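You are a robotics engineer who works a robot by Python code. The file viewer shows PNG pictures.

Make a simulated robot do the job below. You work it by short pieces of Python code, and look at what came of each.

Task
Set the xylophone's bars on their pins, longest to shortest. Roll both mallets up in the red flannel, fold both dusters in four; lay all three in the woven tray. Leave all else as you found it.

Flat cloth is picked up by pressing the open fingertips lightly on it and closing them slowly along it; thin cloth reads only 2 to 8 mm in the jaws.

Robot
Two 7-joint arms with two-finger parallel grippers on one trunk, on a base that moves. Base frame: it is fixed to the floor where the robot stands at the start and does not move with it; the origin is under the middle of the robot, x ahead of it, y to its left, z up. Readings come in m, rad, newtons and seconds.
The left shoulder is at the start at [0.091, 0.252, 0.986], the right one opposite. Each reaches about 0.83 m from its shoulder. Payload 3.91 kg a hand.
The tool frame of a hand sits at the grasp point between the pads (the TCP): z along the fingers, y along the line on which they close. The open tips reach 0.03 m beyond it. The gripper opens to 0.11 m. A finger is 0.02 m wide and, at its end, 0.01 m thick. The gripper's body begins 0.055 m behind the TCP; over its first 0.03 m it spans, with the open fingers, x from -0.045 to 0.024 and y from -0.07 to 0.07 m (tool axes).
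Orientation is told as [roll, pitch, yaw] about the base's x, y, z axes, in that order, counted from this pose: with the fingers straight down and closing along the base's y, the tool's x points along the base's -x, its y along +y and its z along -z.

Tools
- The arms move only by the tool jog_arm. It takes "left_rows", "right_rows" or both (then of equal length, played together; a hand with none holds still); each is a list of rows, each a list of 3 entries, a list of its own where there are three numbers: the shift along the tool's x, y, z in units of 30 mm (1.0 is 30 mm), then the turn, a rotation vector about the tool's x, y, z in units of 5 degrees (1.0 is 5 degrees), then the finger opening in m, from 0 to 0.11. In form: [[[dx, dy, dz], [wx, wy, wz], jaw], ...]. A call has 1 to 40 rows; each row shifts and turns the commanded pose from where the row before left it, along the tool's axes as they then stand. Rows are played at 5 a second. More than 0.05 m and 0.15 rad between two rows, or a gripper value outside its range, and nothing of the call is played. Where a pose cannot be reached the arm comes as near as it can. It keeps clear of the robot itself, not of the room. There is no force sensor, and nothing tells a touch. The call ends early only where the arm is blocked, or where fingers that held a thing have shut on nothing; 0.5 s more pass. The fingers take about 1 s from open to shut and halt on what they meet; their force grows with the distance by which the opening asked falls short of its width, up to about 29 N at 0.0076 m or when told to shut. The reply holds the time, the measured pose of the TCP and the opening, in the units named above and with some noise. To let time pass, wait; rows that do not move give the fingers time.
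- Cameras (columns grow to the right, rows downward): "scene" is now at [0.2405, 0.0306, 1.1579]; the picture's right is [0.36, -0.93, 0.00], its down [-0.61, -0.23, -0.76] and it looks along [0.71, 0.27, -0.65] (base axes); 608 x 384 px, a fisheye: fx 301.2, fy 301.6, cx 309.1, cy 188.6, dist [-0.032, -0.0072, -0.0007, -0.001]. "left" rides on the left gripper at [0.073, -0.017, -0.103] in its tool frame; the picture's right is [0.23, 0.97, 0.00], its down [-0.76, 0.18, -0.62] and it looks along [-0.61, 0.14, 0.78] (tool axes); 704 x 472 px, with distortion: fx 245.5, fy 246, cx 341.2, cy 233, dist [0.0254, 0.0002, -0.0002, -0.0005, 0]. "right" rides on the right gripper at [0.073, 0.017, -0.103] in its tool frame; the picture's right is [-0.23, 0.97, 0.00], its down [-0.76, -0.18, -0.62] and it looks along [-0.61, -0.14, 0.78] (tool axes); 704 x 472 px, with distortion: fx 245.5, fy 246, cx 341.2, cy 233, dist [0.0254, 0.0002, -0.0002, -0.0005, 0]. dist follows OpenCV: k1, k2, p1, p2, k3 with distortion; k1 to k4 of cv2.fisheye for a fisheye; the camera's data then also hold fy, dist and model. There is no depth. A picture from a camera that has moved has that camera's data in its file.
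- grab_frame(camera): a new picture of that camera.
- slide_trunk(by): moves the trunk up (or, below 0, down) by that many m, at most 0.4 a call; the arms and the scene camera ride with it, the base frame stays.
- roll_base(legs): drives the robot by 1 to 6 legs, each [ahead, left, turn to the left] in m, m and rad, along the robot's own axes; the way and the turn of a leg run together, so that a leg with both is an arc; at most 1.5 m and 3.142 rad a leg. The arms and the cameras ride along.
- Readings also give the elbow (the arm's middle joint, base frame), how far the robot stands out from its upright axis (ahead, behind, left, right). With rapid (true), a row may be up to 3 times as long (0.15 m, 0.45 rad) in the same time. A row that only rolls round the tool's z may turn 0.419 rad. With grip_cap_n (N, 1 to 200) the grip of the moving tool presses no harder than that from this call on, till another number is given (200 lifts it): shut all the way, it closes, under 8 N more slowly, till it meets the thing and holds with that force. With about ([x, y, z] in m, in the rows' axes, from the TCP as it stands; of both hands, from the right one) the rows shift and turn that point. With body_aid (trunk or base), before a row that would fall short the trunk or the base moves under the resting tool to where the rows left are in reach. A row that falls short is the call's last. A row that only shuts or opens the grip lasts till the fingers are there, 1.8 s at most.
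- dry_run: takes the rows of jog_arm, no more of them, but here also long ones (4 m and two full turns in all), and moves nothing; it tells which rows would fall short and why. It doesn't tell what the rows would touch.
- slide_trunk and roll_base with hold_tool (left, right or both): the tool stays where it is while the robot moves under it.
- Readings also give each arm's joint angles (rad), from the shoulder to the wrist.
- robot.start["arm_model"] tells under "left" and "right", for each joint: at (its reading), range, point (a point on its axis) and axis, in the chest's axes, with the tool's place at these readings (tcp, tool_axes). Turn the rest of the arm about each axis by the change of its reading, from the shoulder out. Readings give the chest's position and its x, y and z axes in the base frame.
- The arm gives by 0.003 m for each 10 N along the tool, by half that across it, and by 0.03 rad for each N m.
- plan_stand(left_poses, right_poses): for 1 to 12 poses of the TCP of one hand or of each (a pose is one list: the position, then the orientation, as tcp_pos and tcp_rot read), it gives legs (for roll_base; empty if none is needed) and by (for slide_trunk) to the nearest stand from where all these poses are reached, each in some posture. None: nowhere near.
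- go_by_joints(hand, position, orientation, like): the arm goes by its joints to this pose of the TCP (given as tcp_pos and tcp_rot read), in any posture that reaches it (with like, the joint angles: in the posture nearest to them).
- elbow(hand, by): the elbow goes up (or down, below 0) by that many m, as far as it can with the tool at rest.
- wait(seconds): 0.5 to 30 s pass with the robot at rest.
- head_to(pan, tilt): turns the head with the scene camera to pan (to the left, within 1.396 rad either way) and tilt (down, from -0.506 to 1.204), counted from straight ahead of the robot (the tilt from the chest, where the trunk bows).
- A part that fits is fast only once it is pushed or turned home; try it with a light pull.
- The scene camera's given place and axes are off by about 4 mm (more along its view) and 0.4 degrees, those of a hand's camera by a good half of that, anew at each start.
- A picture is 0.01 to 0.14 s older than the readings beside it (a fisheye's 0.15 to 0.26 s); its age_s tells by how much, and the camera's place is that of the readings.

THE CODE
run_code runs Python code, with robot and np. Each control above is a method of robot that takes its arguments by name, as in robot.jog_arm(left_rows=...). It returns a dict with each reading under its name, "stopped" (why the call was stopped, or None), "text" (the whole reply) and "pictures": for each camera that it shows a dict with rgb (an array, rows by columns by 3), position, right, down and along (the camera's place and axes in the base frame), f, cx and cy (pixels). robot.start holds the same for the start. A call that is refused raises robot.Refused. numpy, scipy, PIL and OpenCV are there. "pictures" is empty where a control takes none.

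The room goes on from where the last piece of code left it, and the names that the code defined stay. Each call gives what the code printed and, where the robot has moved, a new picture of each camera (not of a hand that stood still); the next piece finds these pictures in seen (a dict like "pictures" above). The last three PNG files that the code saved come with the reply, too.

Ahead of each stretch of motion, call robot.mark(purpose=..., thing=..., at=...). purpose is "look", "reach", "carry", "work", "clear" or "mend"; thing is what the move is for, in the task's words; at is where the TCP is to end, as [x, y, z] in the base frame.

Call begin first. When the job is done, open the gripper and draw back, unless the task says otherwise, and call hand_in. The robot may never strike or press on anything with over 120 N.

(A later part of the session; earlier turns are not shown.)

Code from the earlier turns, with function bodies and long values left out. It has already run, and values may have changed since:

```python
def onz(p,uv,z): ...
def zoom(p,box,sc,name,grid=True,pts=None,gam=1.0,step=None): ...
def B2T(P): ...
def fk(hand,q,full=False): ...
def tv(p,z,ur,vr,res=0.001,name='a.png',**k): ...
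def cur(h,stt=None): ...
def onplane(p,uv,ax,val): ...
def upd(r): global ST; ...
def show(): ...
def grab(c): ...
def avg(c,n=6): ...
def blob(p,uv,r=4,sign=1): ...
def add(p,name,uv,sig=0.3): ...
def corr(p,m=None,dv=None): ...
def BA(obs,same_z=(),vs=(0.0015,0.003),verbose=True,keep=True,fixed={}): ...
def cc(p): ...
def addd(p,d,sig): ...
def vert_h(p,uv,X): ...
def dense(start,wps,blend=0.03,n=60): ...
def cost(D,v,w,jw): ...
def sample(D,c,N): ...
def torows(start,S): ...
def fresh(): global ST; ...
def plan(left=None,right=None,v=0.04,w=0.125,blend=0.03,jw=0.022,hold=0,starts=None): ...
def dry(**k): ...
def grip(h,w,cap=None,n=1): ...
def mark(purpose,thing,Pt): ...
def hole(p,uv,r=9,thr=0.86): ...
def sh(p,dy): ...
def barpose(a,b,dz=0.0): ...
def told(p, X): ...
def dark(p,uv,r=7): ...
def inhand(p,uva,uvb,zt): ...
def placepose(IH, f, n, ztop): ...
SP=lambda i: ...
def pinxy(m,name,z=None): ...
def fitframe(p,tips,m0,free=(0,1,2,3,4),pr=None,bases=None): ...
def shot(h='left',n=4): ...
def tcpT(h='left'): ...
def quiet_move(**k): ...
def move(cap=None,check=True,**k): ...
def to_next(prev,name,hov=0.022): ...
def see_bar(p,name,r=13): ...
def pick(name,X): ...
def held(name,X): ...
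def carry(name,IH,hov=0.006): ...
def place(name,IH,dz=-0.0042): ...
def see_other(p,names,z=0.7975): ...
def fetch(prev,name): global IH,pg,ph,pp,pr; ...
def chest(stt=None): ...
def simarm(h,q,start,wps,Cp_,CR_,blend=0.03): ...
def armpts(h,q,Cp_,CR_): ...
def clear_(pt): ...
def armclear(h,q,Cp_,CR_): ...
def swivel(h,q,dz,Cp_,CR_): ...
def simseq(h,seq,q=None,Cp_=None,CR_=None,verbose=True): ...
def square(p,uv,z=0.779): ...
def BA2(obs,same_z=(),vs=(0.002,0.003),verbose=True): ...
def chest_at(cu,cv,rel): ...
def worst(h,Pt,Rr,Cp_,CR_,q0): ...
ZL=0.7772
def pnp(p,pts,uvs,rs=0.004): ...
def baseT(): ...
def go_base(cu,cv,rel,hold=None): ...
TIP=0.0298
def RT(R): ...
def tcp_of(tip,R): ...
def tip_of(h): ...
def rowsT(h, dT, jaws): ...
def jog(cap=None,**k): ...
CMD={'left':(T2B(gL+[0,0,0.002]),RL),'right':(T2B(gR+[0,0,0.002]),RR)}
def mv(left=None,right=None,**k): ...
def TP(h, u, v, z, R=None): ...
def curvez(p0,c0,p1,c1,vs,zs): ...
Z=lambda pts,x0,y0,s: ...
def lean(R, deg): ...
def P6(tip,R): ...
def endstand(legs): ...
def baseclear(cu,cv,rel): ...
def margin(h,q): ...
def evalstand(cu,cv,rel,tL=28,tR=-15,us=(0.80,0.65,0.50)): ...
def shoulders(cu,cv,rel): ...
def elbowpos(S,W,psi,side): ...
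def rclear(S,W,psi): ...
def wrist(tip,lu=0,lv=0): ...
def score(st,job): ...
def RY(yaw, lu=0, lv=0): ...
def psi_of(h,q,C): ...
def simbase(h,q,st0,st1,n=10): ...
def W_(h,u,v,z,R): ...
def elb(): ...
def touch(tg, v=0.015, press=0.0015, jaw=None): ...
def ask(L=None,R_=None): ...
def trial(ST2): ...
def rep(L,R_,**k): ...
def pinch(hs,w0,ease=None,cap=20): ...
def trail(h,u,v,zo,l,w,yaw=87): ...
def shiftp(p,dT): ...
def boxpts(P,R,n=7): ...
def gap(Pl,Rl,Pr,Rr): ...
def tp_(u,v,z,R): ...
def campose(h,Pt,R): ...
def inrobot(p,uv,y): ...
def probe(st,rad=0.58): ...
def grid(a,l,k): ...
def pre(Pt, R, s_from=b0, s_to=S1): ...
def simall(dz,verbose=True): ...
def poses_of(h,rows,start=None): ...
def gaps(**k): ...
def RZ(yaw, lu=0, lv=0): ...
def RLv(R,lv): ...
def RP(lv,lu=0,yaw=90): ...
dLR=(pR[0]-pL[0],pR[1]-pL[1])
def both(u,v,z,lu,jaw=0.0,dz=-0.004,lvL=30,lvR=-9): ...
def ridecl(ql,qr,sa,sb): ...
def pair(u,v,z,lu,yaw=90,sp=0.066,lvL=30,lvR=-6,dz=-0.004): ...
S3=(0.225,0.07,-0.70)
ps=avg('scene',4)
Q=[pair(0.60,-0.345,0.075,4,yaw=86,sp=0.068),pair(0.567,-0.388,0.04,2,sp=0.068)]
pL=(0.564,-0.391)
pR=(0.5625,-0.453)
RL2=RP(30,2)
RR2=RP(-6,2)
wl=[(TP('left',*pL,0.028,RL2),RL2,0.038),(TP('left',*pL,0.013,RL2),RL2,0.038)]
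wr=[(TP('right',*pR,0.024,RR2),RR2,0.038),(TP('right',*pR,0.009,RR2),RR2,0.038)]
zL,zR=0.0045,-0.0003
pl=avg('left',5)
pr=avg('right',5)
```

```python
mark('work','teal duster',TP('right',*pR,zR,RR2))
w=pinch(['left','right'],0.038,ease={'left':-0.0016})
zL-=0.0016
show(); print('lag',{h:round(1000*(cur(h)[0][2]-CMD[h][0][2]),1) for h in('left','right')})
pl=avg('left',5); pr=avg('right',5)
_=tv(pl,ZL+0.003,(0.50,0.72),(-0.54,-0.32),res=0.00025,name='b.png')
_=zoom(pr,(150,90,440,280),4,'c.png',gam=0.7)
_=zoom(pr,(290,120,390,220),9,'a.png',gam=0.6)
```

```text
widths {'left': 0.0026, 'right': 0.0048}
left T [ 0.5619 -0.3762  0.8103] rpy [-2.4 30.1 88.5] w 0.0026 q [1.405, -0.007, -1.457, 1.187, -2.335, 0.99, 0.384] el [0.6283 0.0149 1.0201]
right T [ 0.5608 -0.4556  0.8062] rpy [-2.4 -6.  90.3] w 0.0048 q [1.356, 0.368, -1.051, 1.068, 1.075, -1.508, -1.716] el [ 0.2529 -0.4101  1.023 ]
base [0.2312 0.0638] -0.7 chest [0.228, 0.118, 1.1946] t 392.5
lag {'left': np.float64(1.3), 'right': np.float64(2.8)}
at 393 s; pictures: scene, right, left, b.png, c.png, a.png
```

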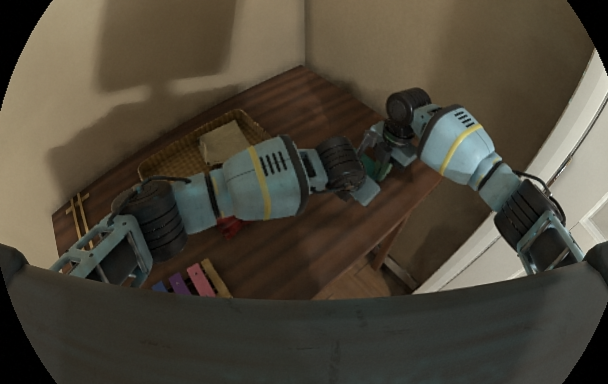

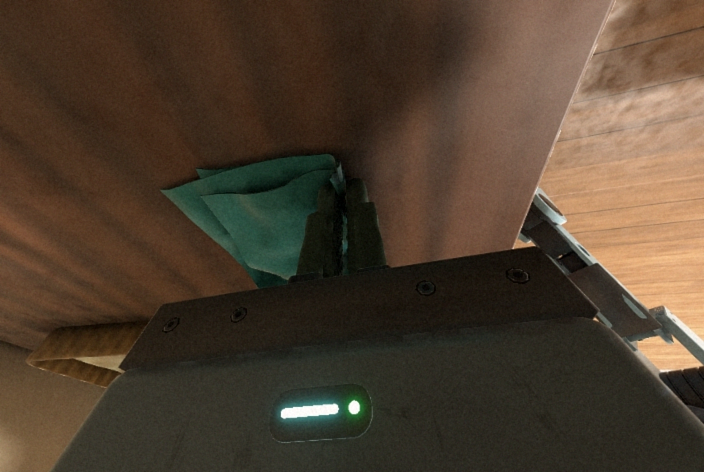

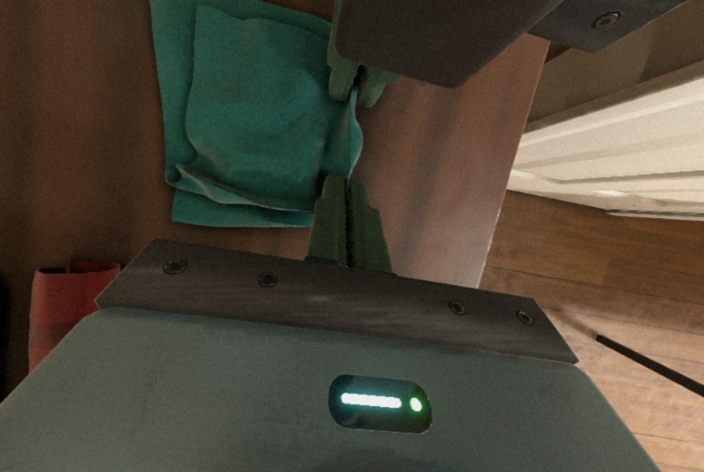

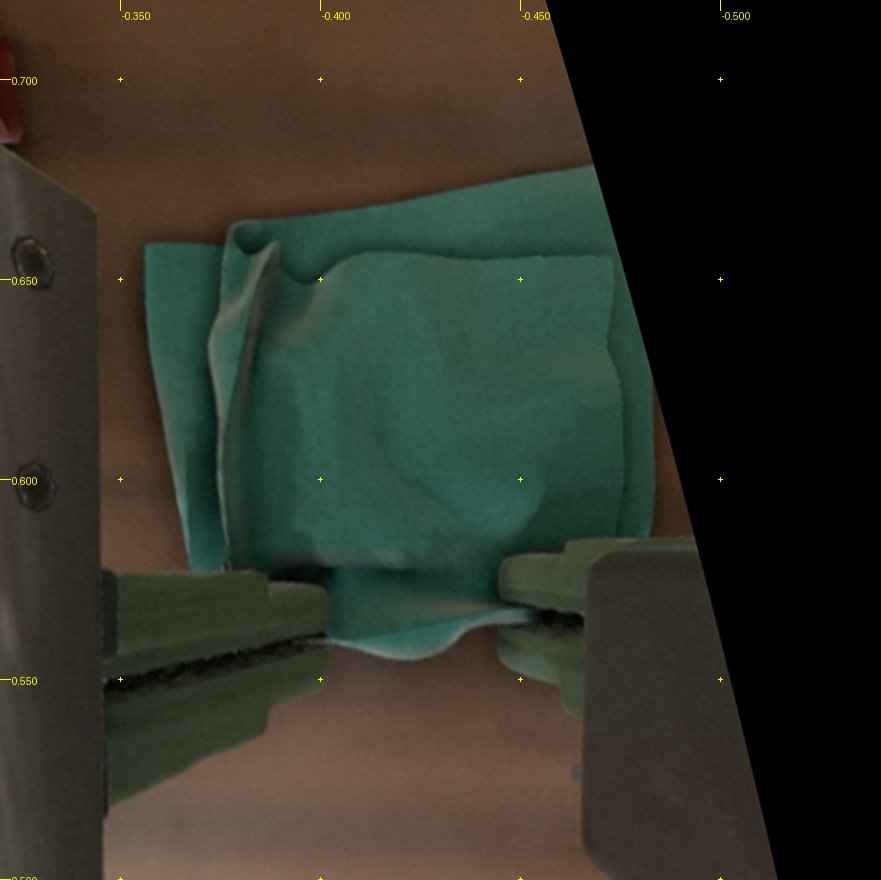

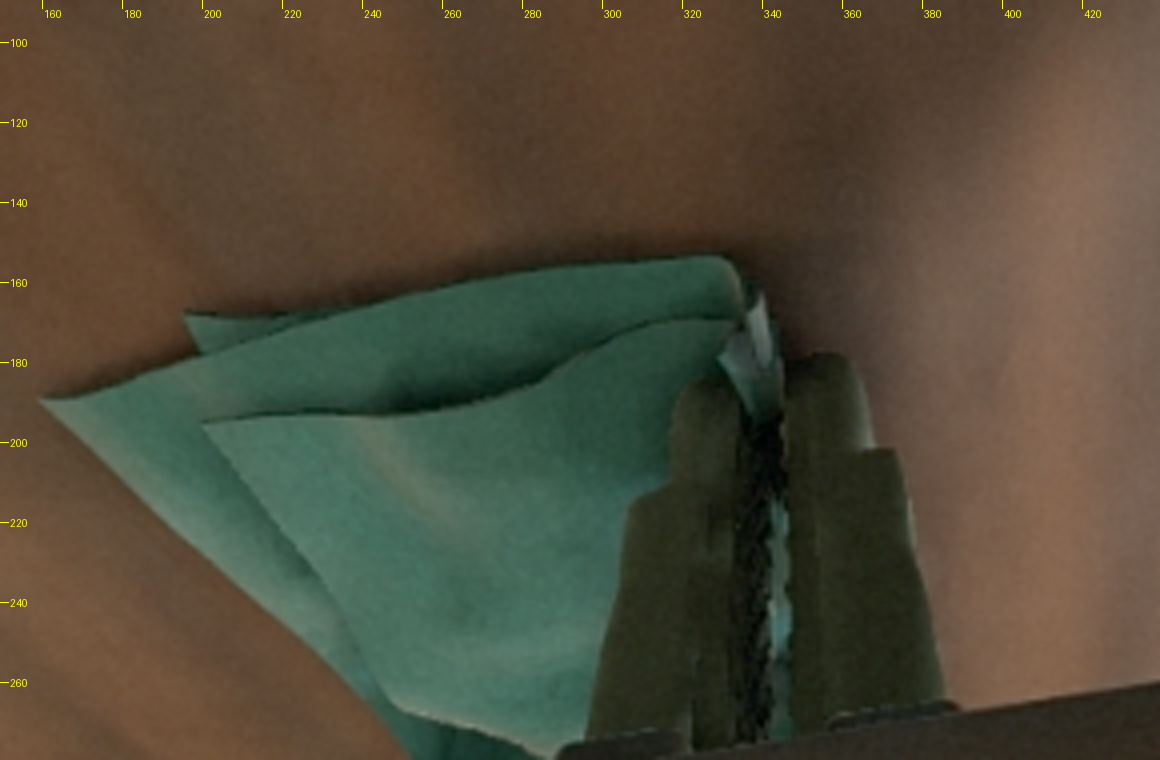

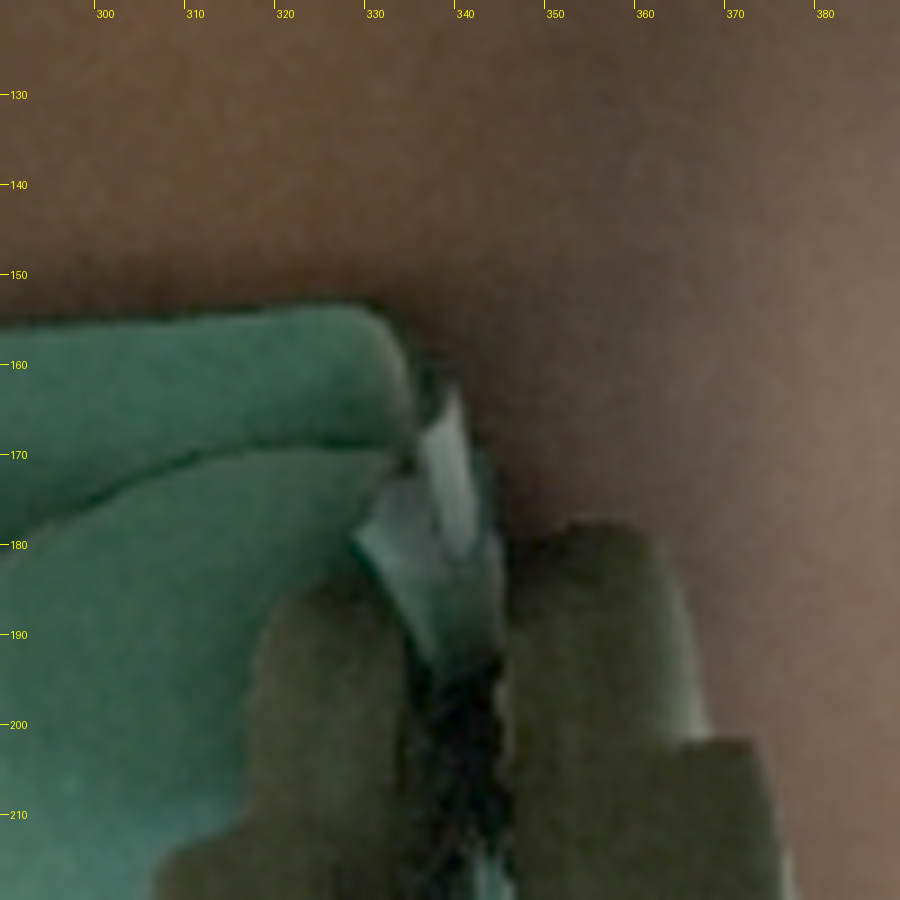

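```python
show(); print(tip_of('left'),tip_of('right'),CMD['left'] is not None,CMD['right'] is not None, pL,pR,zL,zR,dLR)
ps=avg('scene',4); pl=avg('left',4); pr=avg('right',4)
zoom(ps,(0,0,608,384),2,'a.png'); zoom(pl,(0,0,704,472),1.6,'b.png',gam=0.8); zoom(pr,(0,0,704,472),1.6,'c.png',gam=0.8)
```

```text
left T [ 0.5619 -0.3762  0.8103] rpy [-2.4 30.1 88.5] w 0.0026 q [1.405, -0.007, -1.457, 1.187, -2.335, 0.99, 0.384] el [0.6283 0.0149 1.0201]
right T [ 0.5608 -0.4556  0.8062] rpy [-2.4 -6.  90.3] w 0.0048 q [1.356, 0.368, -1.051, 1.068, 1.075, -1.508, -1.716] el [ 0.2529 -0.4101  1.023 ]
base [0.2312 0.0638] -0.7 chest [0.228, 0.118, 1.1946] t 392.5
[ 0.5628 -0.3911  0.7846] [ 0.562  -0.4525  0.7766] True True (0.564, -0.391) (0.5625, -0.453) 0.0029 -0.0003 (-0.011500000000000066, -0.061)
at 393 s; pictures: a.png, b.png, c.png
```

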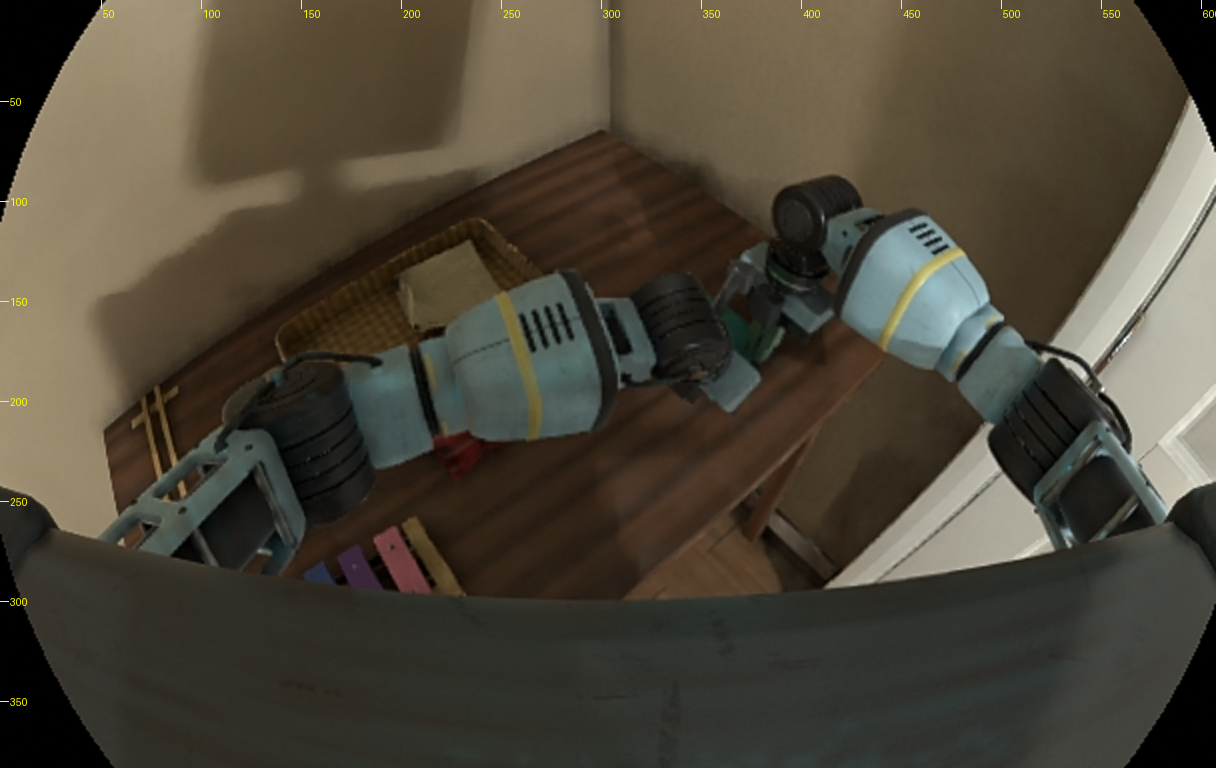

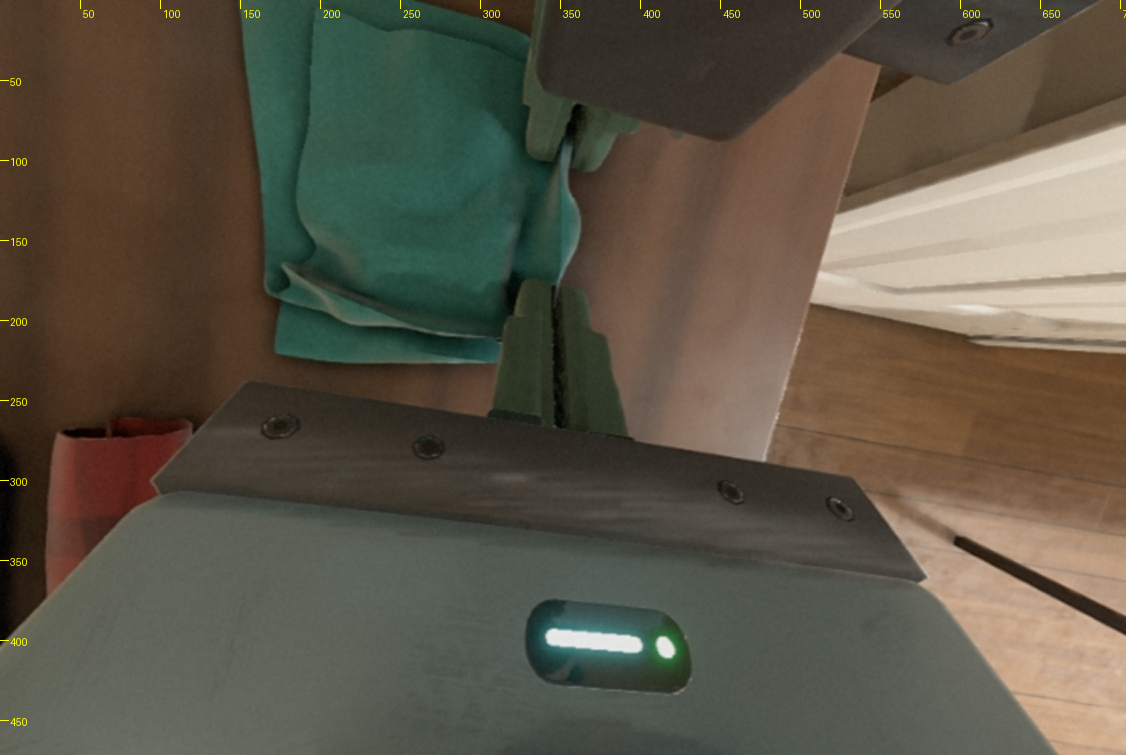

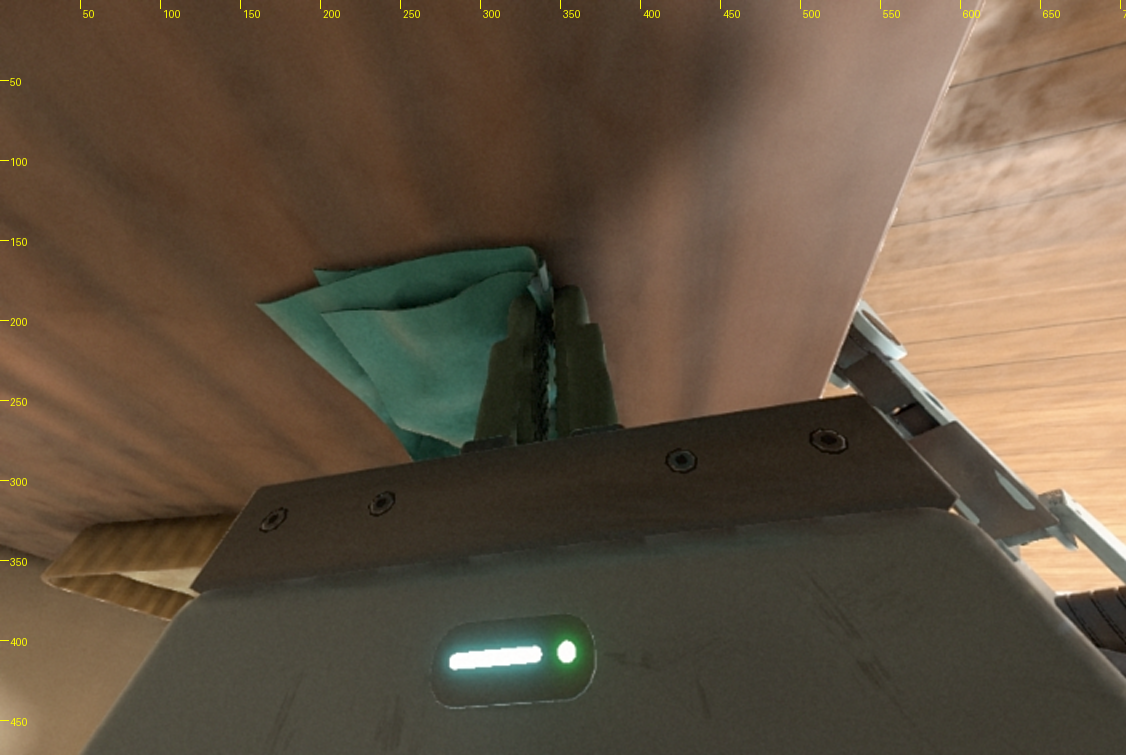

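```python
dLR=(pR[0]-pL[0],pR[1]-pL[1]); dzT=zR-zL
def bt(u,v,z,lu): return both(u,v,z,lu,0.0,dzT,30,-6)
seq=[bt(0.566,-0.391,0.02,3),bt(0.575,-0.389,0.055,6)]
mark('carry','teal duster',seq[-1][0][0])
r=mv(left=[s[0] for s in seq],right=[s[1] for s in seq],v=0.012,cap=20)
show(); elb()
ps=avg('scene',3); pl=avg('left',4); pr=avg('right',4)
zoom(ps,(280,80,480,240),5,'a.png',gam=0.7); zoom(pl,(100,0,500,300),3,'b.png',gam=0.8); zoom(pr,(100,60,500,330),3,'c.png',gam=0.7)
```

```text
left T [ 0.5722 -0.374   0.8601] rpy [-6.8 29.7 86.6] w 0.0022 q [1.487, 0.026, -1.442, 1.312, -2.351, 1.117, 0.436] el [0.6473 0.0145 1.0419]
right T [ 0.5701 -0.454   0.855 ] rpy [-5.7 -6.1 90.6] w 0.0038 q [1.407, 0.415, -1.035, 1.19, 1.122, -1.55, -1.653] el [ 0.2468 -0.4239  1.0379]
base [0.2312 0.0638] -0.7 chest [0.2296, 0.1174, 1.1935] t 394.4
psi 61 clear 0.037
at 394 s; pictures: scene, right, left, a.png, b.png, c.png
```

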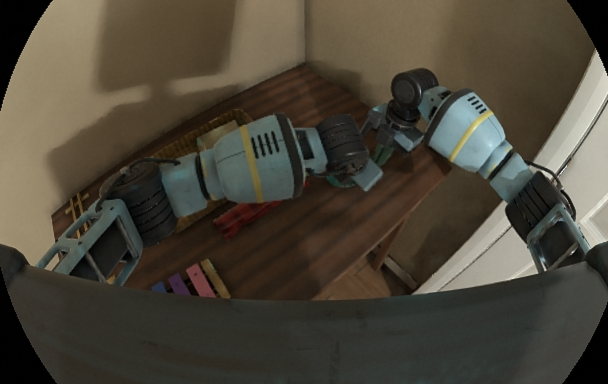

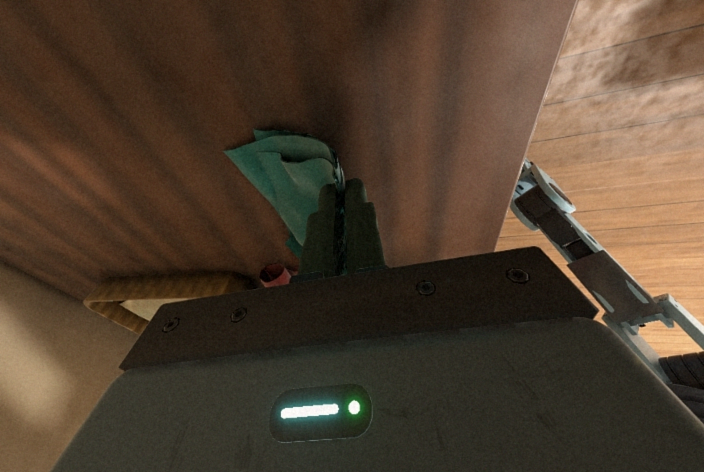

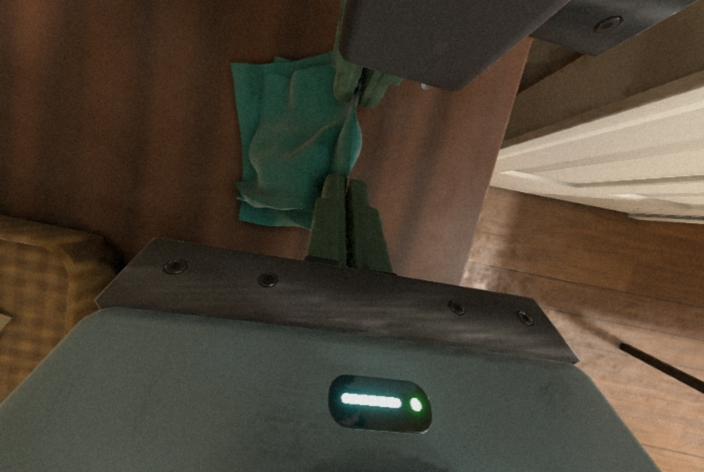

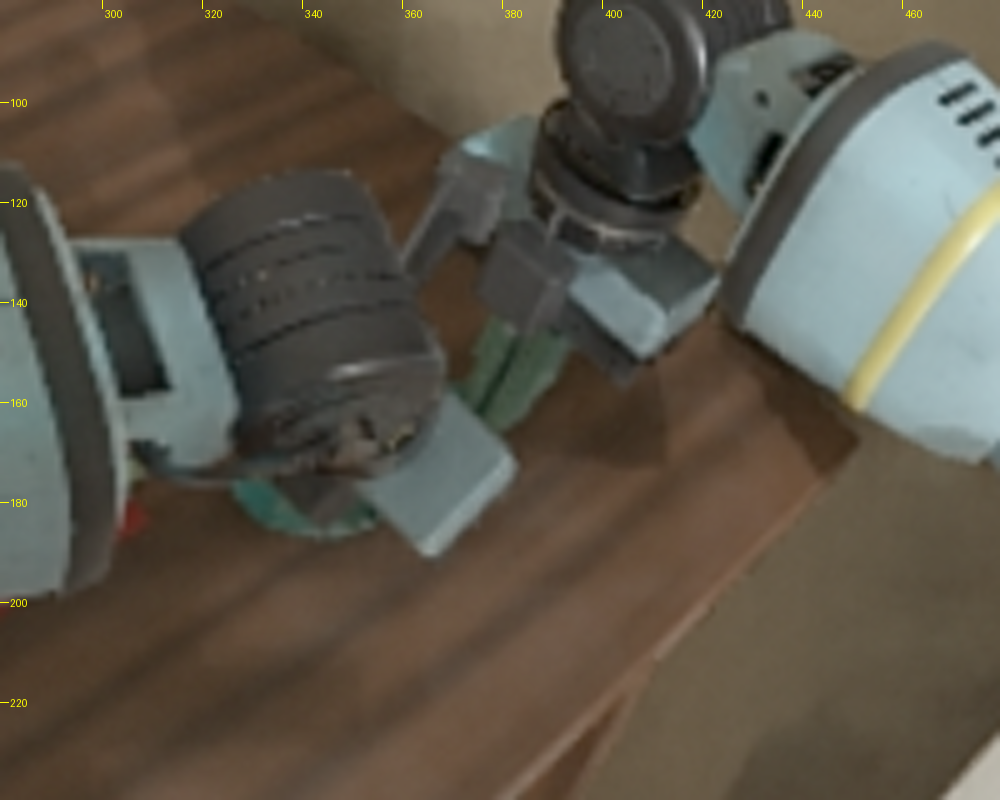

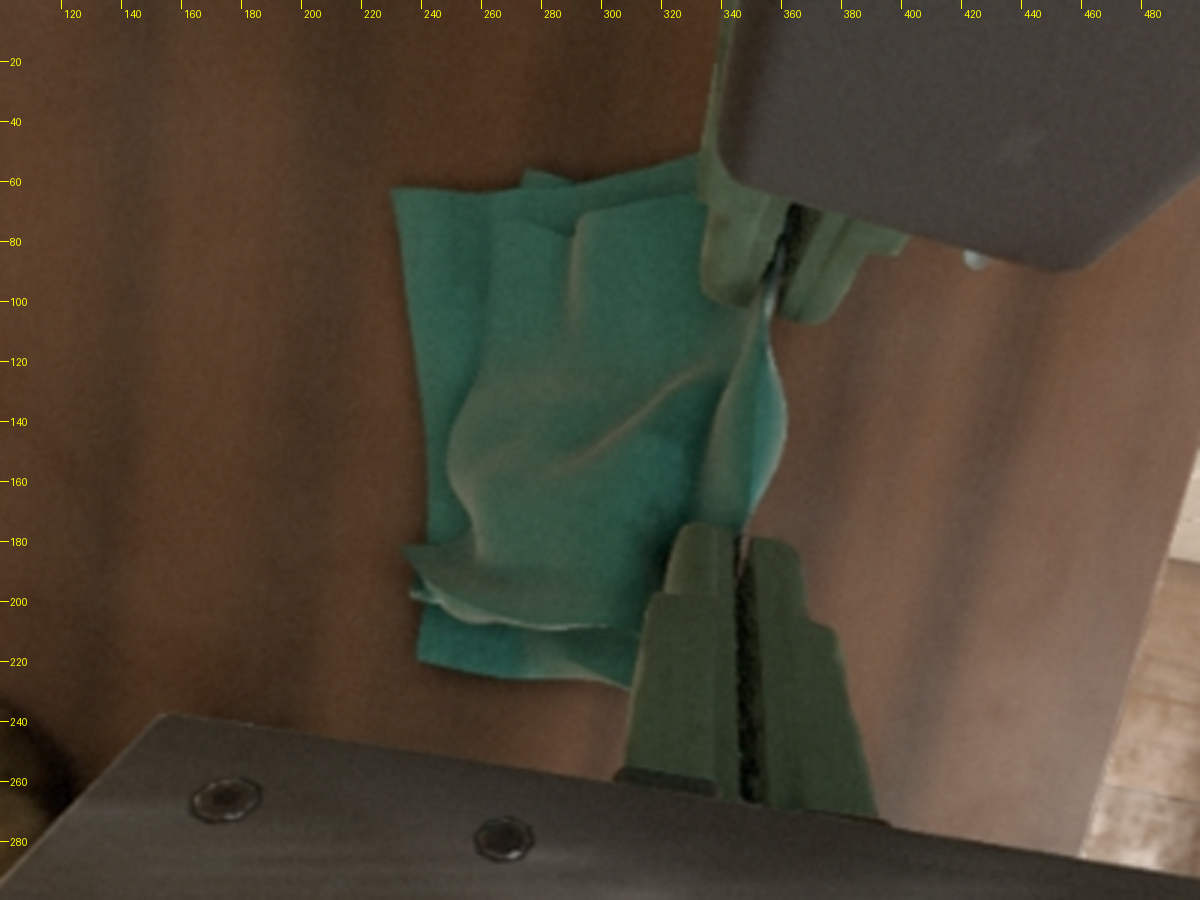

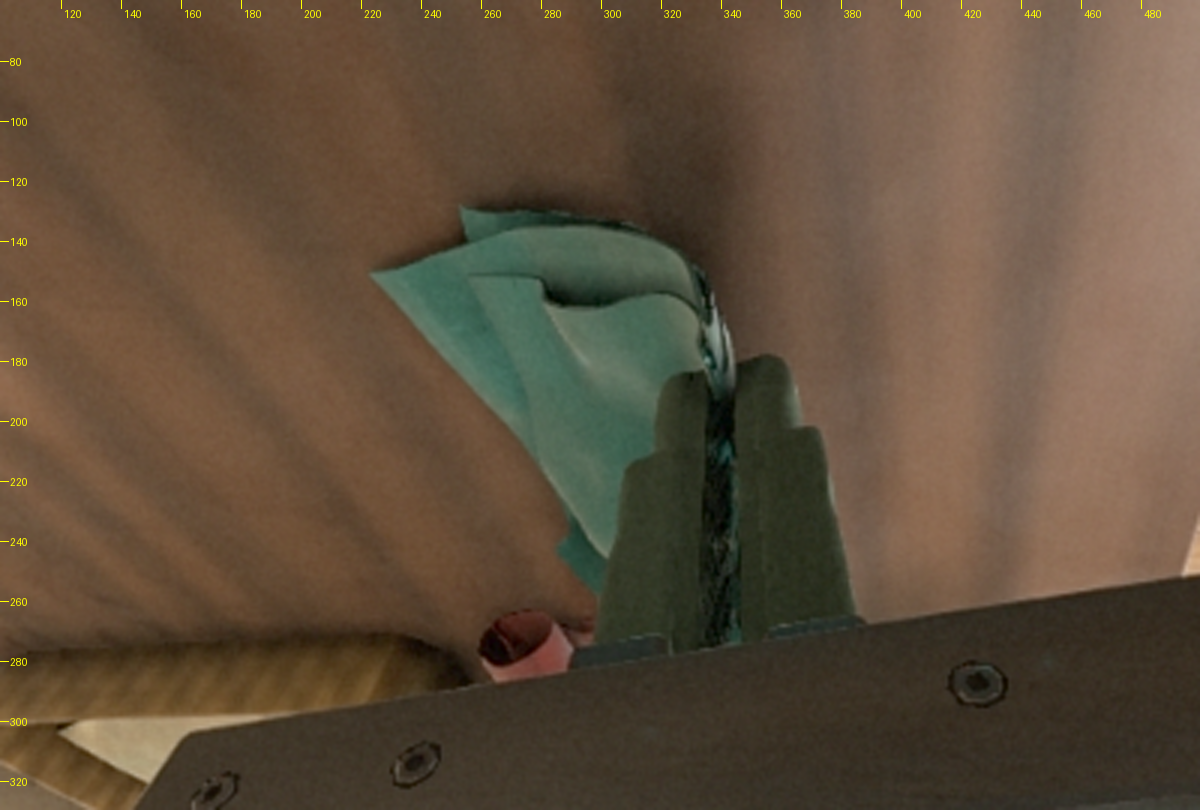

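```python
seq=[bt(0.595,-0.383,0.10,9),bt(0.615,-0.372,0.145,11),bt(0.625,-0.36,0.19,12)]
ql=simseq('left',[s[0][:2] for s in seq]); qr=simseq('right',[s[1][:2] for s in seq])
S4=(0.335,-0.02,-0.25)
ridecl(ql,qr,baseT(),S4)
C4=chest_at(*S4)
for h,q in(('left',ql),('right',qr)):
    P,R=fk(h,q); P=C4[0]+C4[1]@P; R=C4[1]@R; print(h,B2T(P+R[:,2]*TIP).round(3))
def bt2(u,v,z,lu): return bt(u,v,z,lu)
seq2=[bt(0.95,-0.03,0.18,18),bt(0.96,-0.03,0.125,18),bt(0.92,-0.03,0.07,10),bt(0.86,-0.03,0.02,3)]
ql2=simseq('left',[s[0][:2] for s in seq2],ql,*C4); qr2=simseq('right',[s[1][:2] for s in seq2],qr,*C4)
gaps(left=[s[0] for s in seq],right=[s[1] for s in seq],v=0.02);
```

```text
l [ 0.591 -0.368  0.906] q [ 1.56  0.07 -1.42  1.4  -2.33  1.2   0.43] el [0.66 0.02 1.07] clear 0.303 err 0.000
l [ 0.61  -0.357  0.951] q [ 1.63  0.12 -1.38  1.48 -2.28  1.28  0.42] el [0.68 0.03 1.09] clear 0.314 err 0.000
l [ 0.62  -0.345  0.996] q [ 1.7   0.16 -1.34  1.55 -2.23  1.36  0.41] el [0.69 0.03 1.11] clear 0.331 err 0.000
r [ 0.589 -0.448  0.9  ] q [ 1.46  0.41 -1.    1.23  1.14 -1.58 -1.62] el [ 0.26 -0.43  1.05] clear 0.036 err 0.000
r [ 0.608 -0.437  0.945] q [ 1.52  0.37 -0.98  1.24  1.16 -1.62 -1.58] el [ 0.27 -0.43  1.07] clear 0.036 err 0.000
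r [ 0.617 -0.425  0.99 ] q [ 1.59  0.35 -0.96  1.27  1.18 -1.68 -1.53] el [ 0.28 -0.43  1.09] clear 0.040 err 0.000
ride base/L/R [(0.061, 0.332, 0.041), (0.059, 0.311, 0.042), (0.056, 0.293, 0.076), (0.054, 0.279, 0.116), (0.053, 0.268, 0.139), (0.055, 0.244, 0.144)]
left rides to [ 0.863 -0.22   0.997]
right rides to [ 0.896 -0.293  0.991]
left [ 0.874 -0.231  0.972]
right [ 0.9   -0.288  0.962]
l [ 0.942 -0.015  0.985] q [ 1.63  0.75 -1.26  1.7  -1.84  1.08 -0.49] el [0.74 0.35 1.11] clear 0.144 err 0.000
l [ 0.952 -0.015  0.93 ] q [ 1.55  0.72 -1.3   1.62 -1.88  0.98 -0.55] el [0.74 0.34 1.09] clear 0.134 err 0.000
l [ 0.916 -0.015  0.876] q [ 1.46  0.72 -1.32  1.62 -1.83  0.97 -0.53] el [0.73 0.34 1.07] clear 0.134 err 0.000
l [ 0.859 -0.015  0.826] q [ 1.36  0.74 -1.36  1.69 -1.84  0.93 -0.46] el [0.71 0.35 1.05] clear 0.148 err 0.000
r [ 0.939 -0.095  0.979] q [ 1.62 -0.1  -1.07  1.05  0.87 -1.53 -0.87] el [ 0.64 -0.3   1.09] clear 0.144 err 0.000
r [ 0.949 -0.095  0.924] q [ 1.56 -0.13 -1.1   0.93  0.84 -1.41 -0.92] el [ 0.63 -0.29  1.08] clear 0.144 err 0.000
r [ 0.913 -0.095  0.87 ] q [ 1.47 -0.12 -1.12  0.94  0.87 -1.45 -0.91] el [ 0.62 -0.29  1.05] clear 0.144 err 0.000
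r [ 0.857 -0.095  0.82 ] q [ 1.35 -0.05 -1.16  1.08  0.89 -1.52 -0.84] el [ 0.6  -0.3   1.01] clear 0.155 err 0.000
gaps [0.007, 0.007, 0.007, 0.007, 0.007, 0.007, 0.007, 0.007, 0.007, 0.007]
at 394 s; pictures: none, as the robot has not moved
```

```python
mark('carry','teal duster',seq[-1][0][0])
r=mv(left=[s[0] for s in seq],right=[s[1] for s in seq],v=0.018)
show(); elb()
ps=avg('scene',3); pl=avg('left',4); pr=avg('right',4)
zoom(ps,(240,60,440,220),5,'a.png',gam=0.7); zoom(pl,(200,0,450,300),3.5,'b.png',gam=0.8); zoom(pr,(200,80,450,330),4,'c.png',gam=0.7)
```

```text
left T [ 0.6196 -0.3452  0.9949] rpy [-13.5  29.2  83.3] w 0.0022 q [1.7, 0.164, -1.354, 1.541, -2.218, 1.344, 0.415] el [0.6955 0.035  1.1131]
right T [ 0.617  -0.4259  0.9896] rpy [-11.8  -6.   91. ] w 0.0038 q [1.58, 0.342, -0.951, 1.258, 1.171, -1.691, -1.532] el [ 0.2828 -0.4256  1.0889]
base [0.2312 0.0638] -0.7 chest [0.2292, 0.1176, 1.1944] t 397.1
psi 56 clear 0.043
at 398 s; pictures: scene, right, left, a.png, b.png, c.png
```

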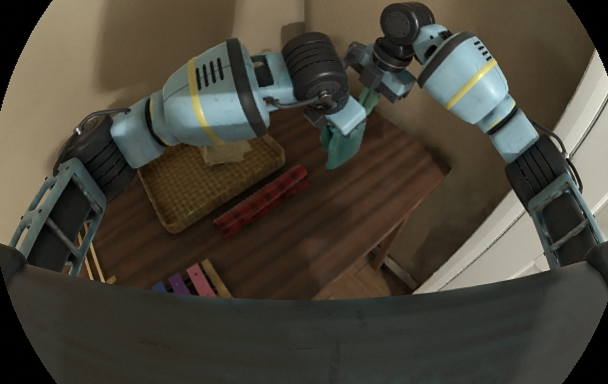

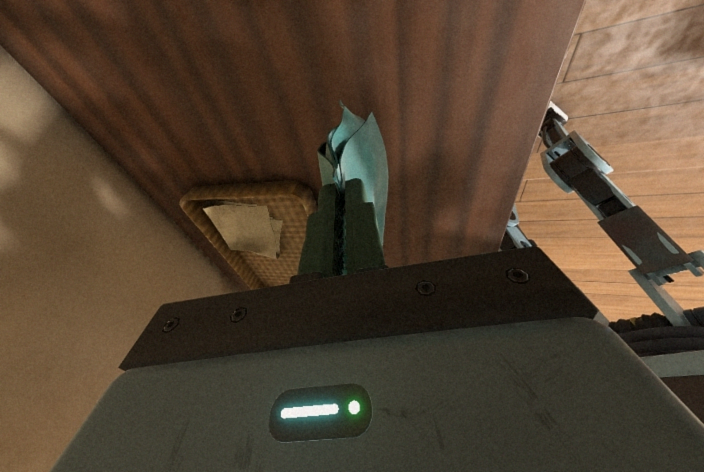

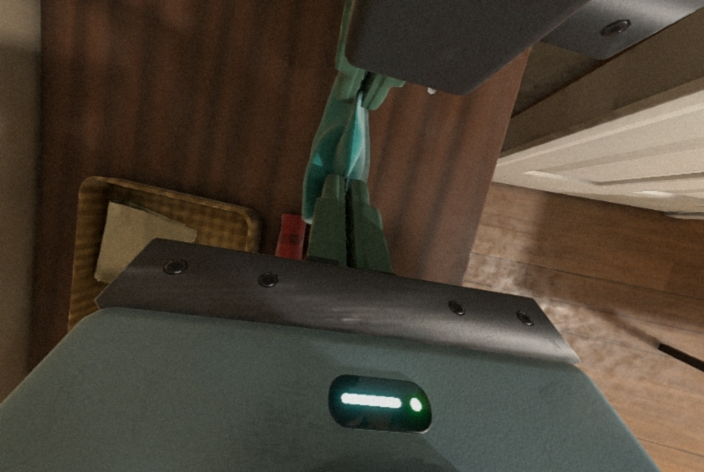

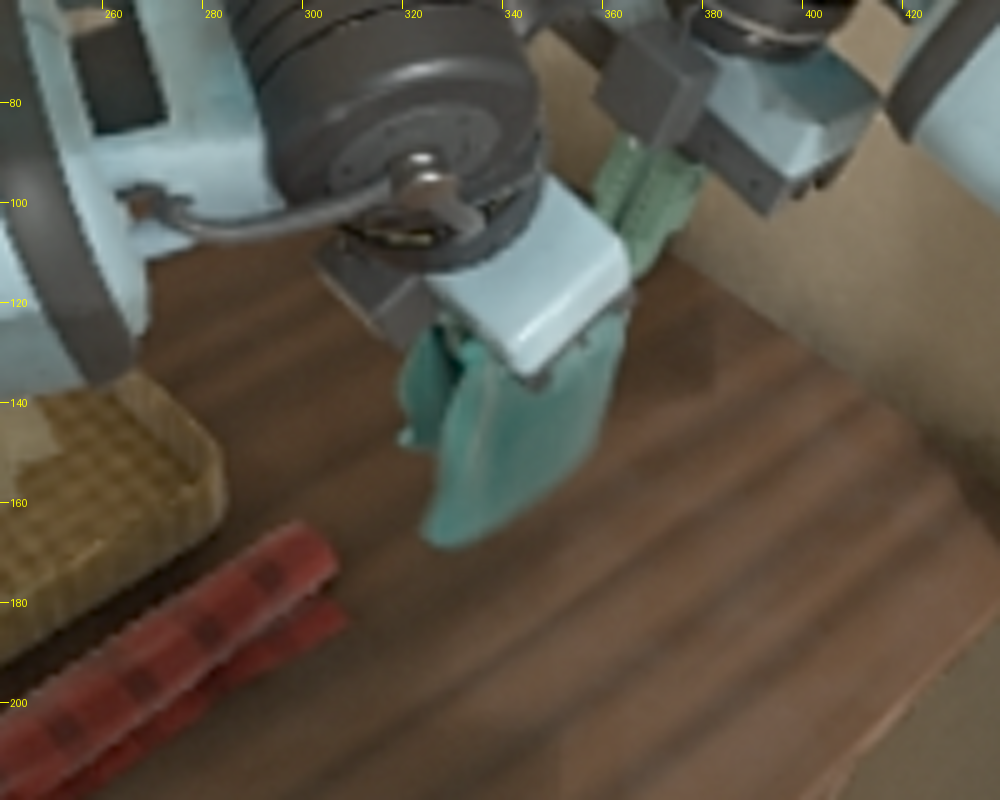

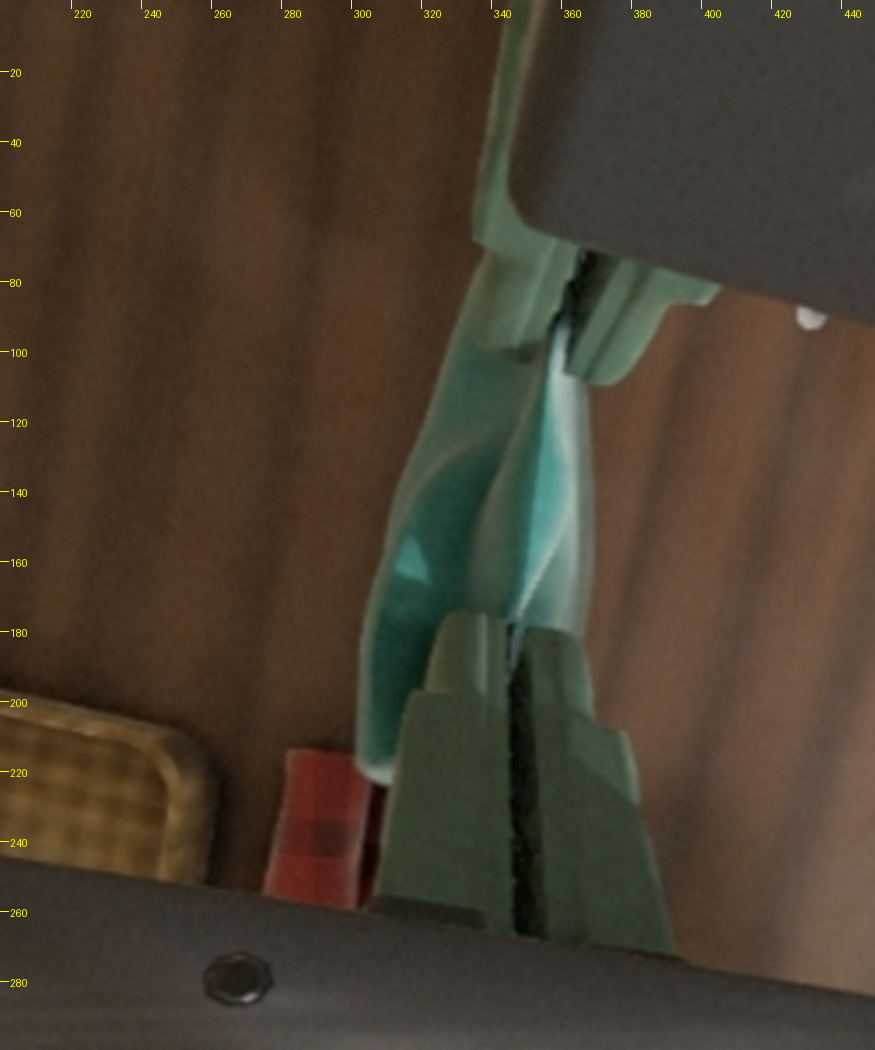

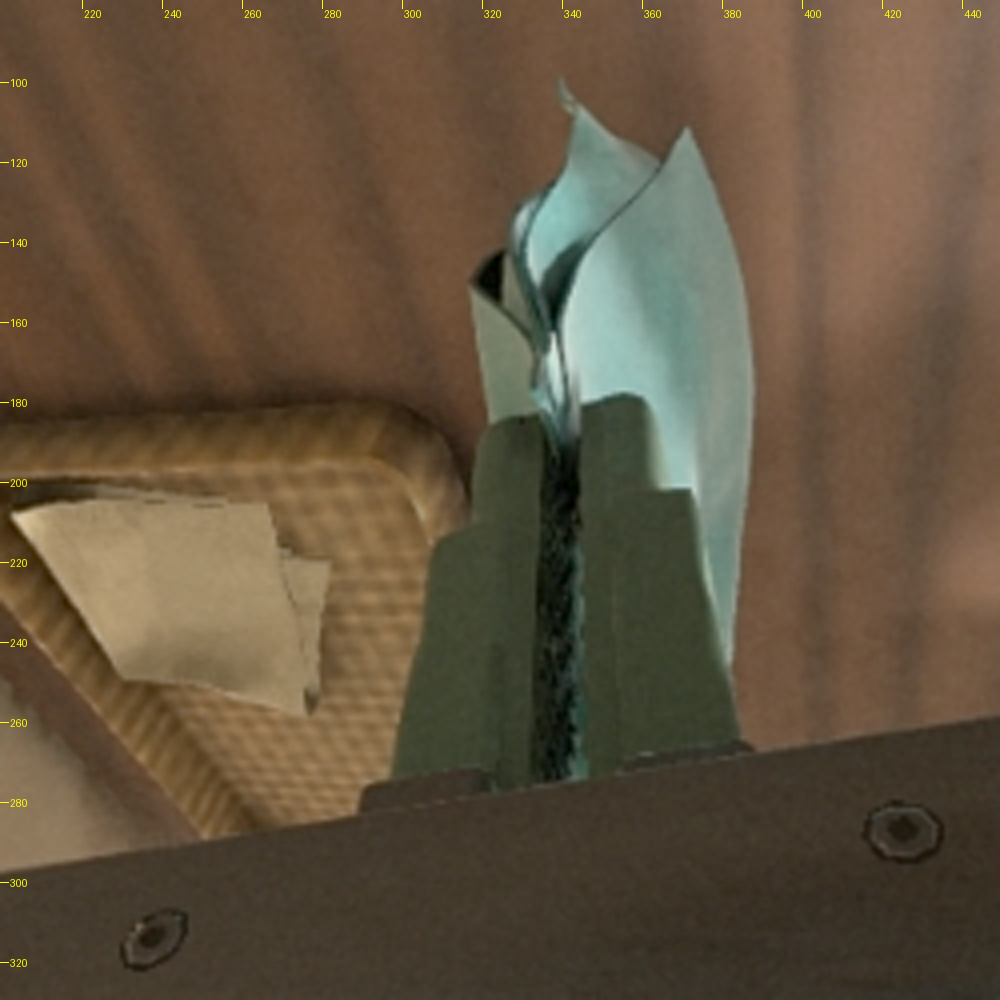

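```python
for nm,p,px in(('scene',ps,(328,168)),('scene',ps,(358,150)),('right',pr,(340,100)),('right',pr,(371,112))):
    for z in(0.82,0.835,0.85,0.865):
        try: print(nm,px,z,B2T(onz(p,px,z)).round(3))
        except Exception as e: print(e); break
```

```text
scene (328, 168) 0.82 [[ 0.662 -0.357  0.82 ]]
scene (328, 168) 0.835 [[ 0.653 -0.348  0.835]]
scene (328, 168) 0.85 [[ 0.644 -0.339  0.85 ]]
scene (328, 168) 0.865 [[ 0.636 -0.33   0.865]]
scene (358, 150) 0.82 [[ 0.657 -0.452  0.82 ]]
scene (358, 150) 0.835 [[ 0.648 -0.44   0.835]]
scene (358, 150) 0.85 [[ 0.64  -0.429  0.85 ]]
scene (358, 150) 0.865 [[ 0.631 -0.417  0.865]]
right (340, 100) 0.82 [[ 0.647 -0.433  0.82 ]]
right (340, 100) 0.835 [[ 0.643 -0.437  0.835]]
right (340, 100) 0.85 [[ 0.639 -0.441  0.85 ]]
right (340, 100) 0.865 [[ 0.635 -0.446  0.865]]
right (371, 112) 0.82 [[ 0.618 -0.416  0.82 ]]
right (371, 112) 0.835 [[ 0.616 -0.422  0.835]]
right (371, 112) 0.85 [[ 0.614 -0.427  0.85 ]]
right (371, 112) 0.865 [[ 0.612 -0.432  0.865]]
at 398 s; pictures: none, as the robot has not moved
```

```python
mark('carry','teal duster',[0.863,-0.22,0.997])
r=go_base(*S4); CMD['left']=None; CMD['right']=None
show(); elb(); print(tip_of('left'),tip_of('right'))
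ps=avg('scene',4); pl=avg('left',3); pr=avg('right',3)
zoom(ps,(120,40,460,280),3.5,'a.png',gam=0.7)
tv(ps,ZL+0.008,(0.62,1.06),(-0.40,0.10),0.0005,'b.png')
```

```text
{'legs': [[0.1317662186926094, -0.02730224014998842, 0.44999999999999996]]} ['stands out: [0.67, 0.28, 0.34, 0.42]']
left T [ 0.8627 -0.2211  0.9942] rpy [-13.6  29.2 108.7] w 0.0022 q [1.7, 0.164, -1.354, 1.539, -2.218, 1.342, 0.415] el [0.7669 0.1541 1.113 ]
right T [ 0.8951 -0.2946  0.9895] rpy [-11.8  -6.  116.5] w 0.0038 q [1.58, 0.344, -0.951, 1.258, 1.171, -1.691, -1.532] el [ 0.5939 -0.439   1.089 ]
base [ 0.3403 -0.0184] -0.249 chest [0.3564, 0.082, 1.1944] t 399.7
psi 56 clear 0.146
[ 0.8739 -0.2323  0.9689] [ 0.8992 -0.2891  0.9605]
at 400 s; pictures: scene, right, left, a.png, b.png
```

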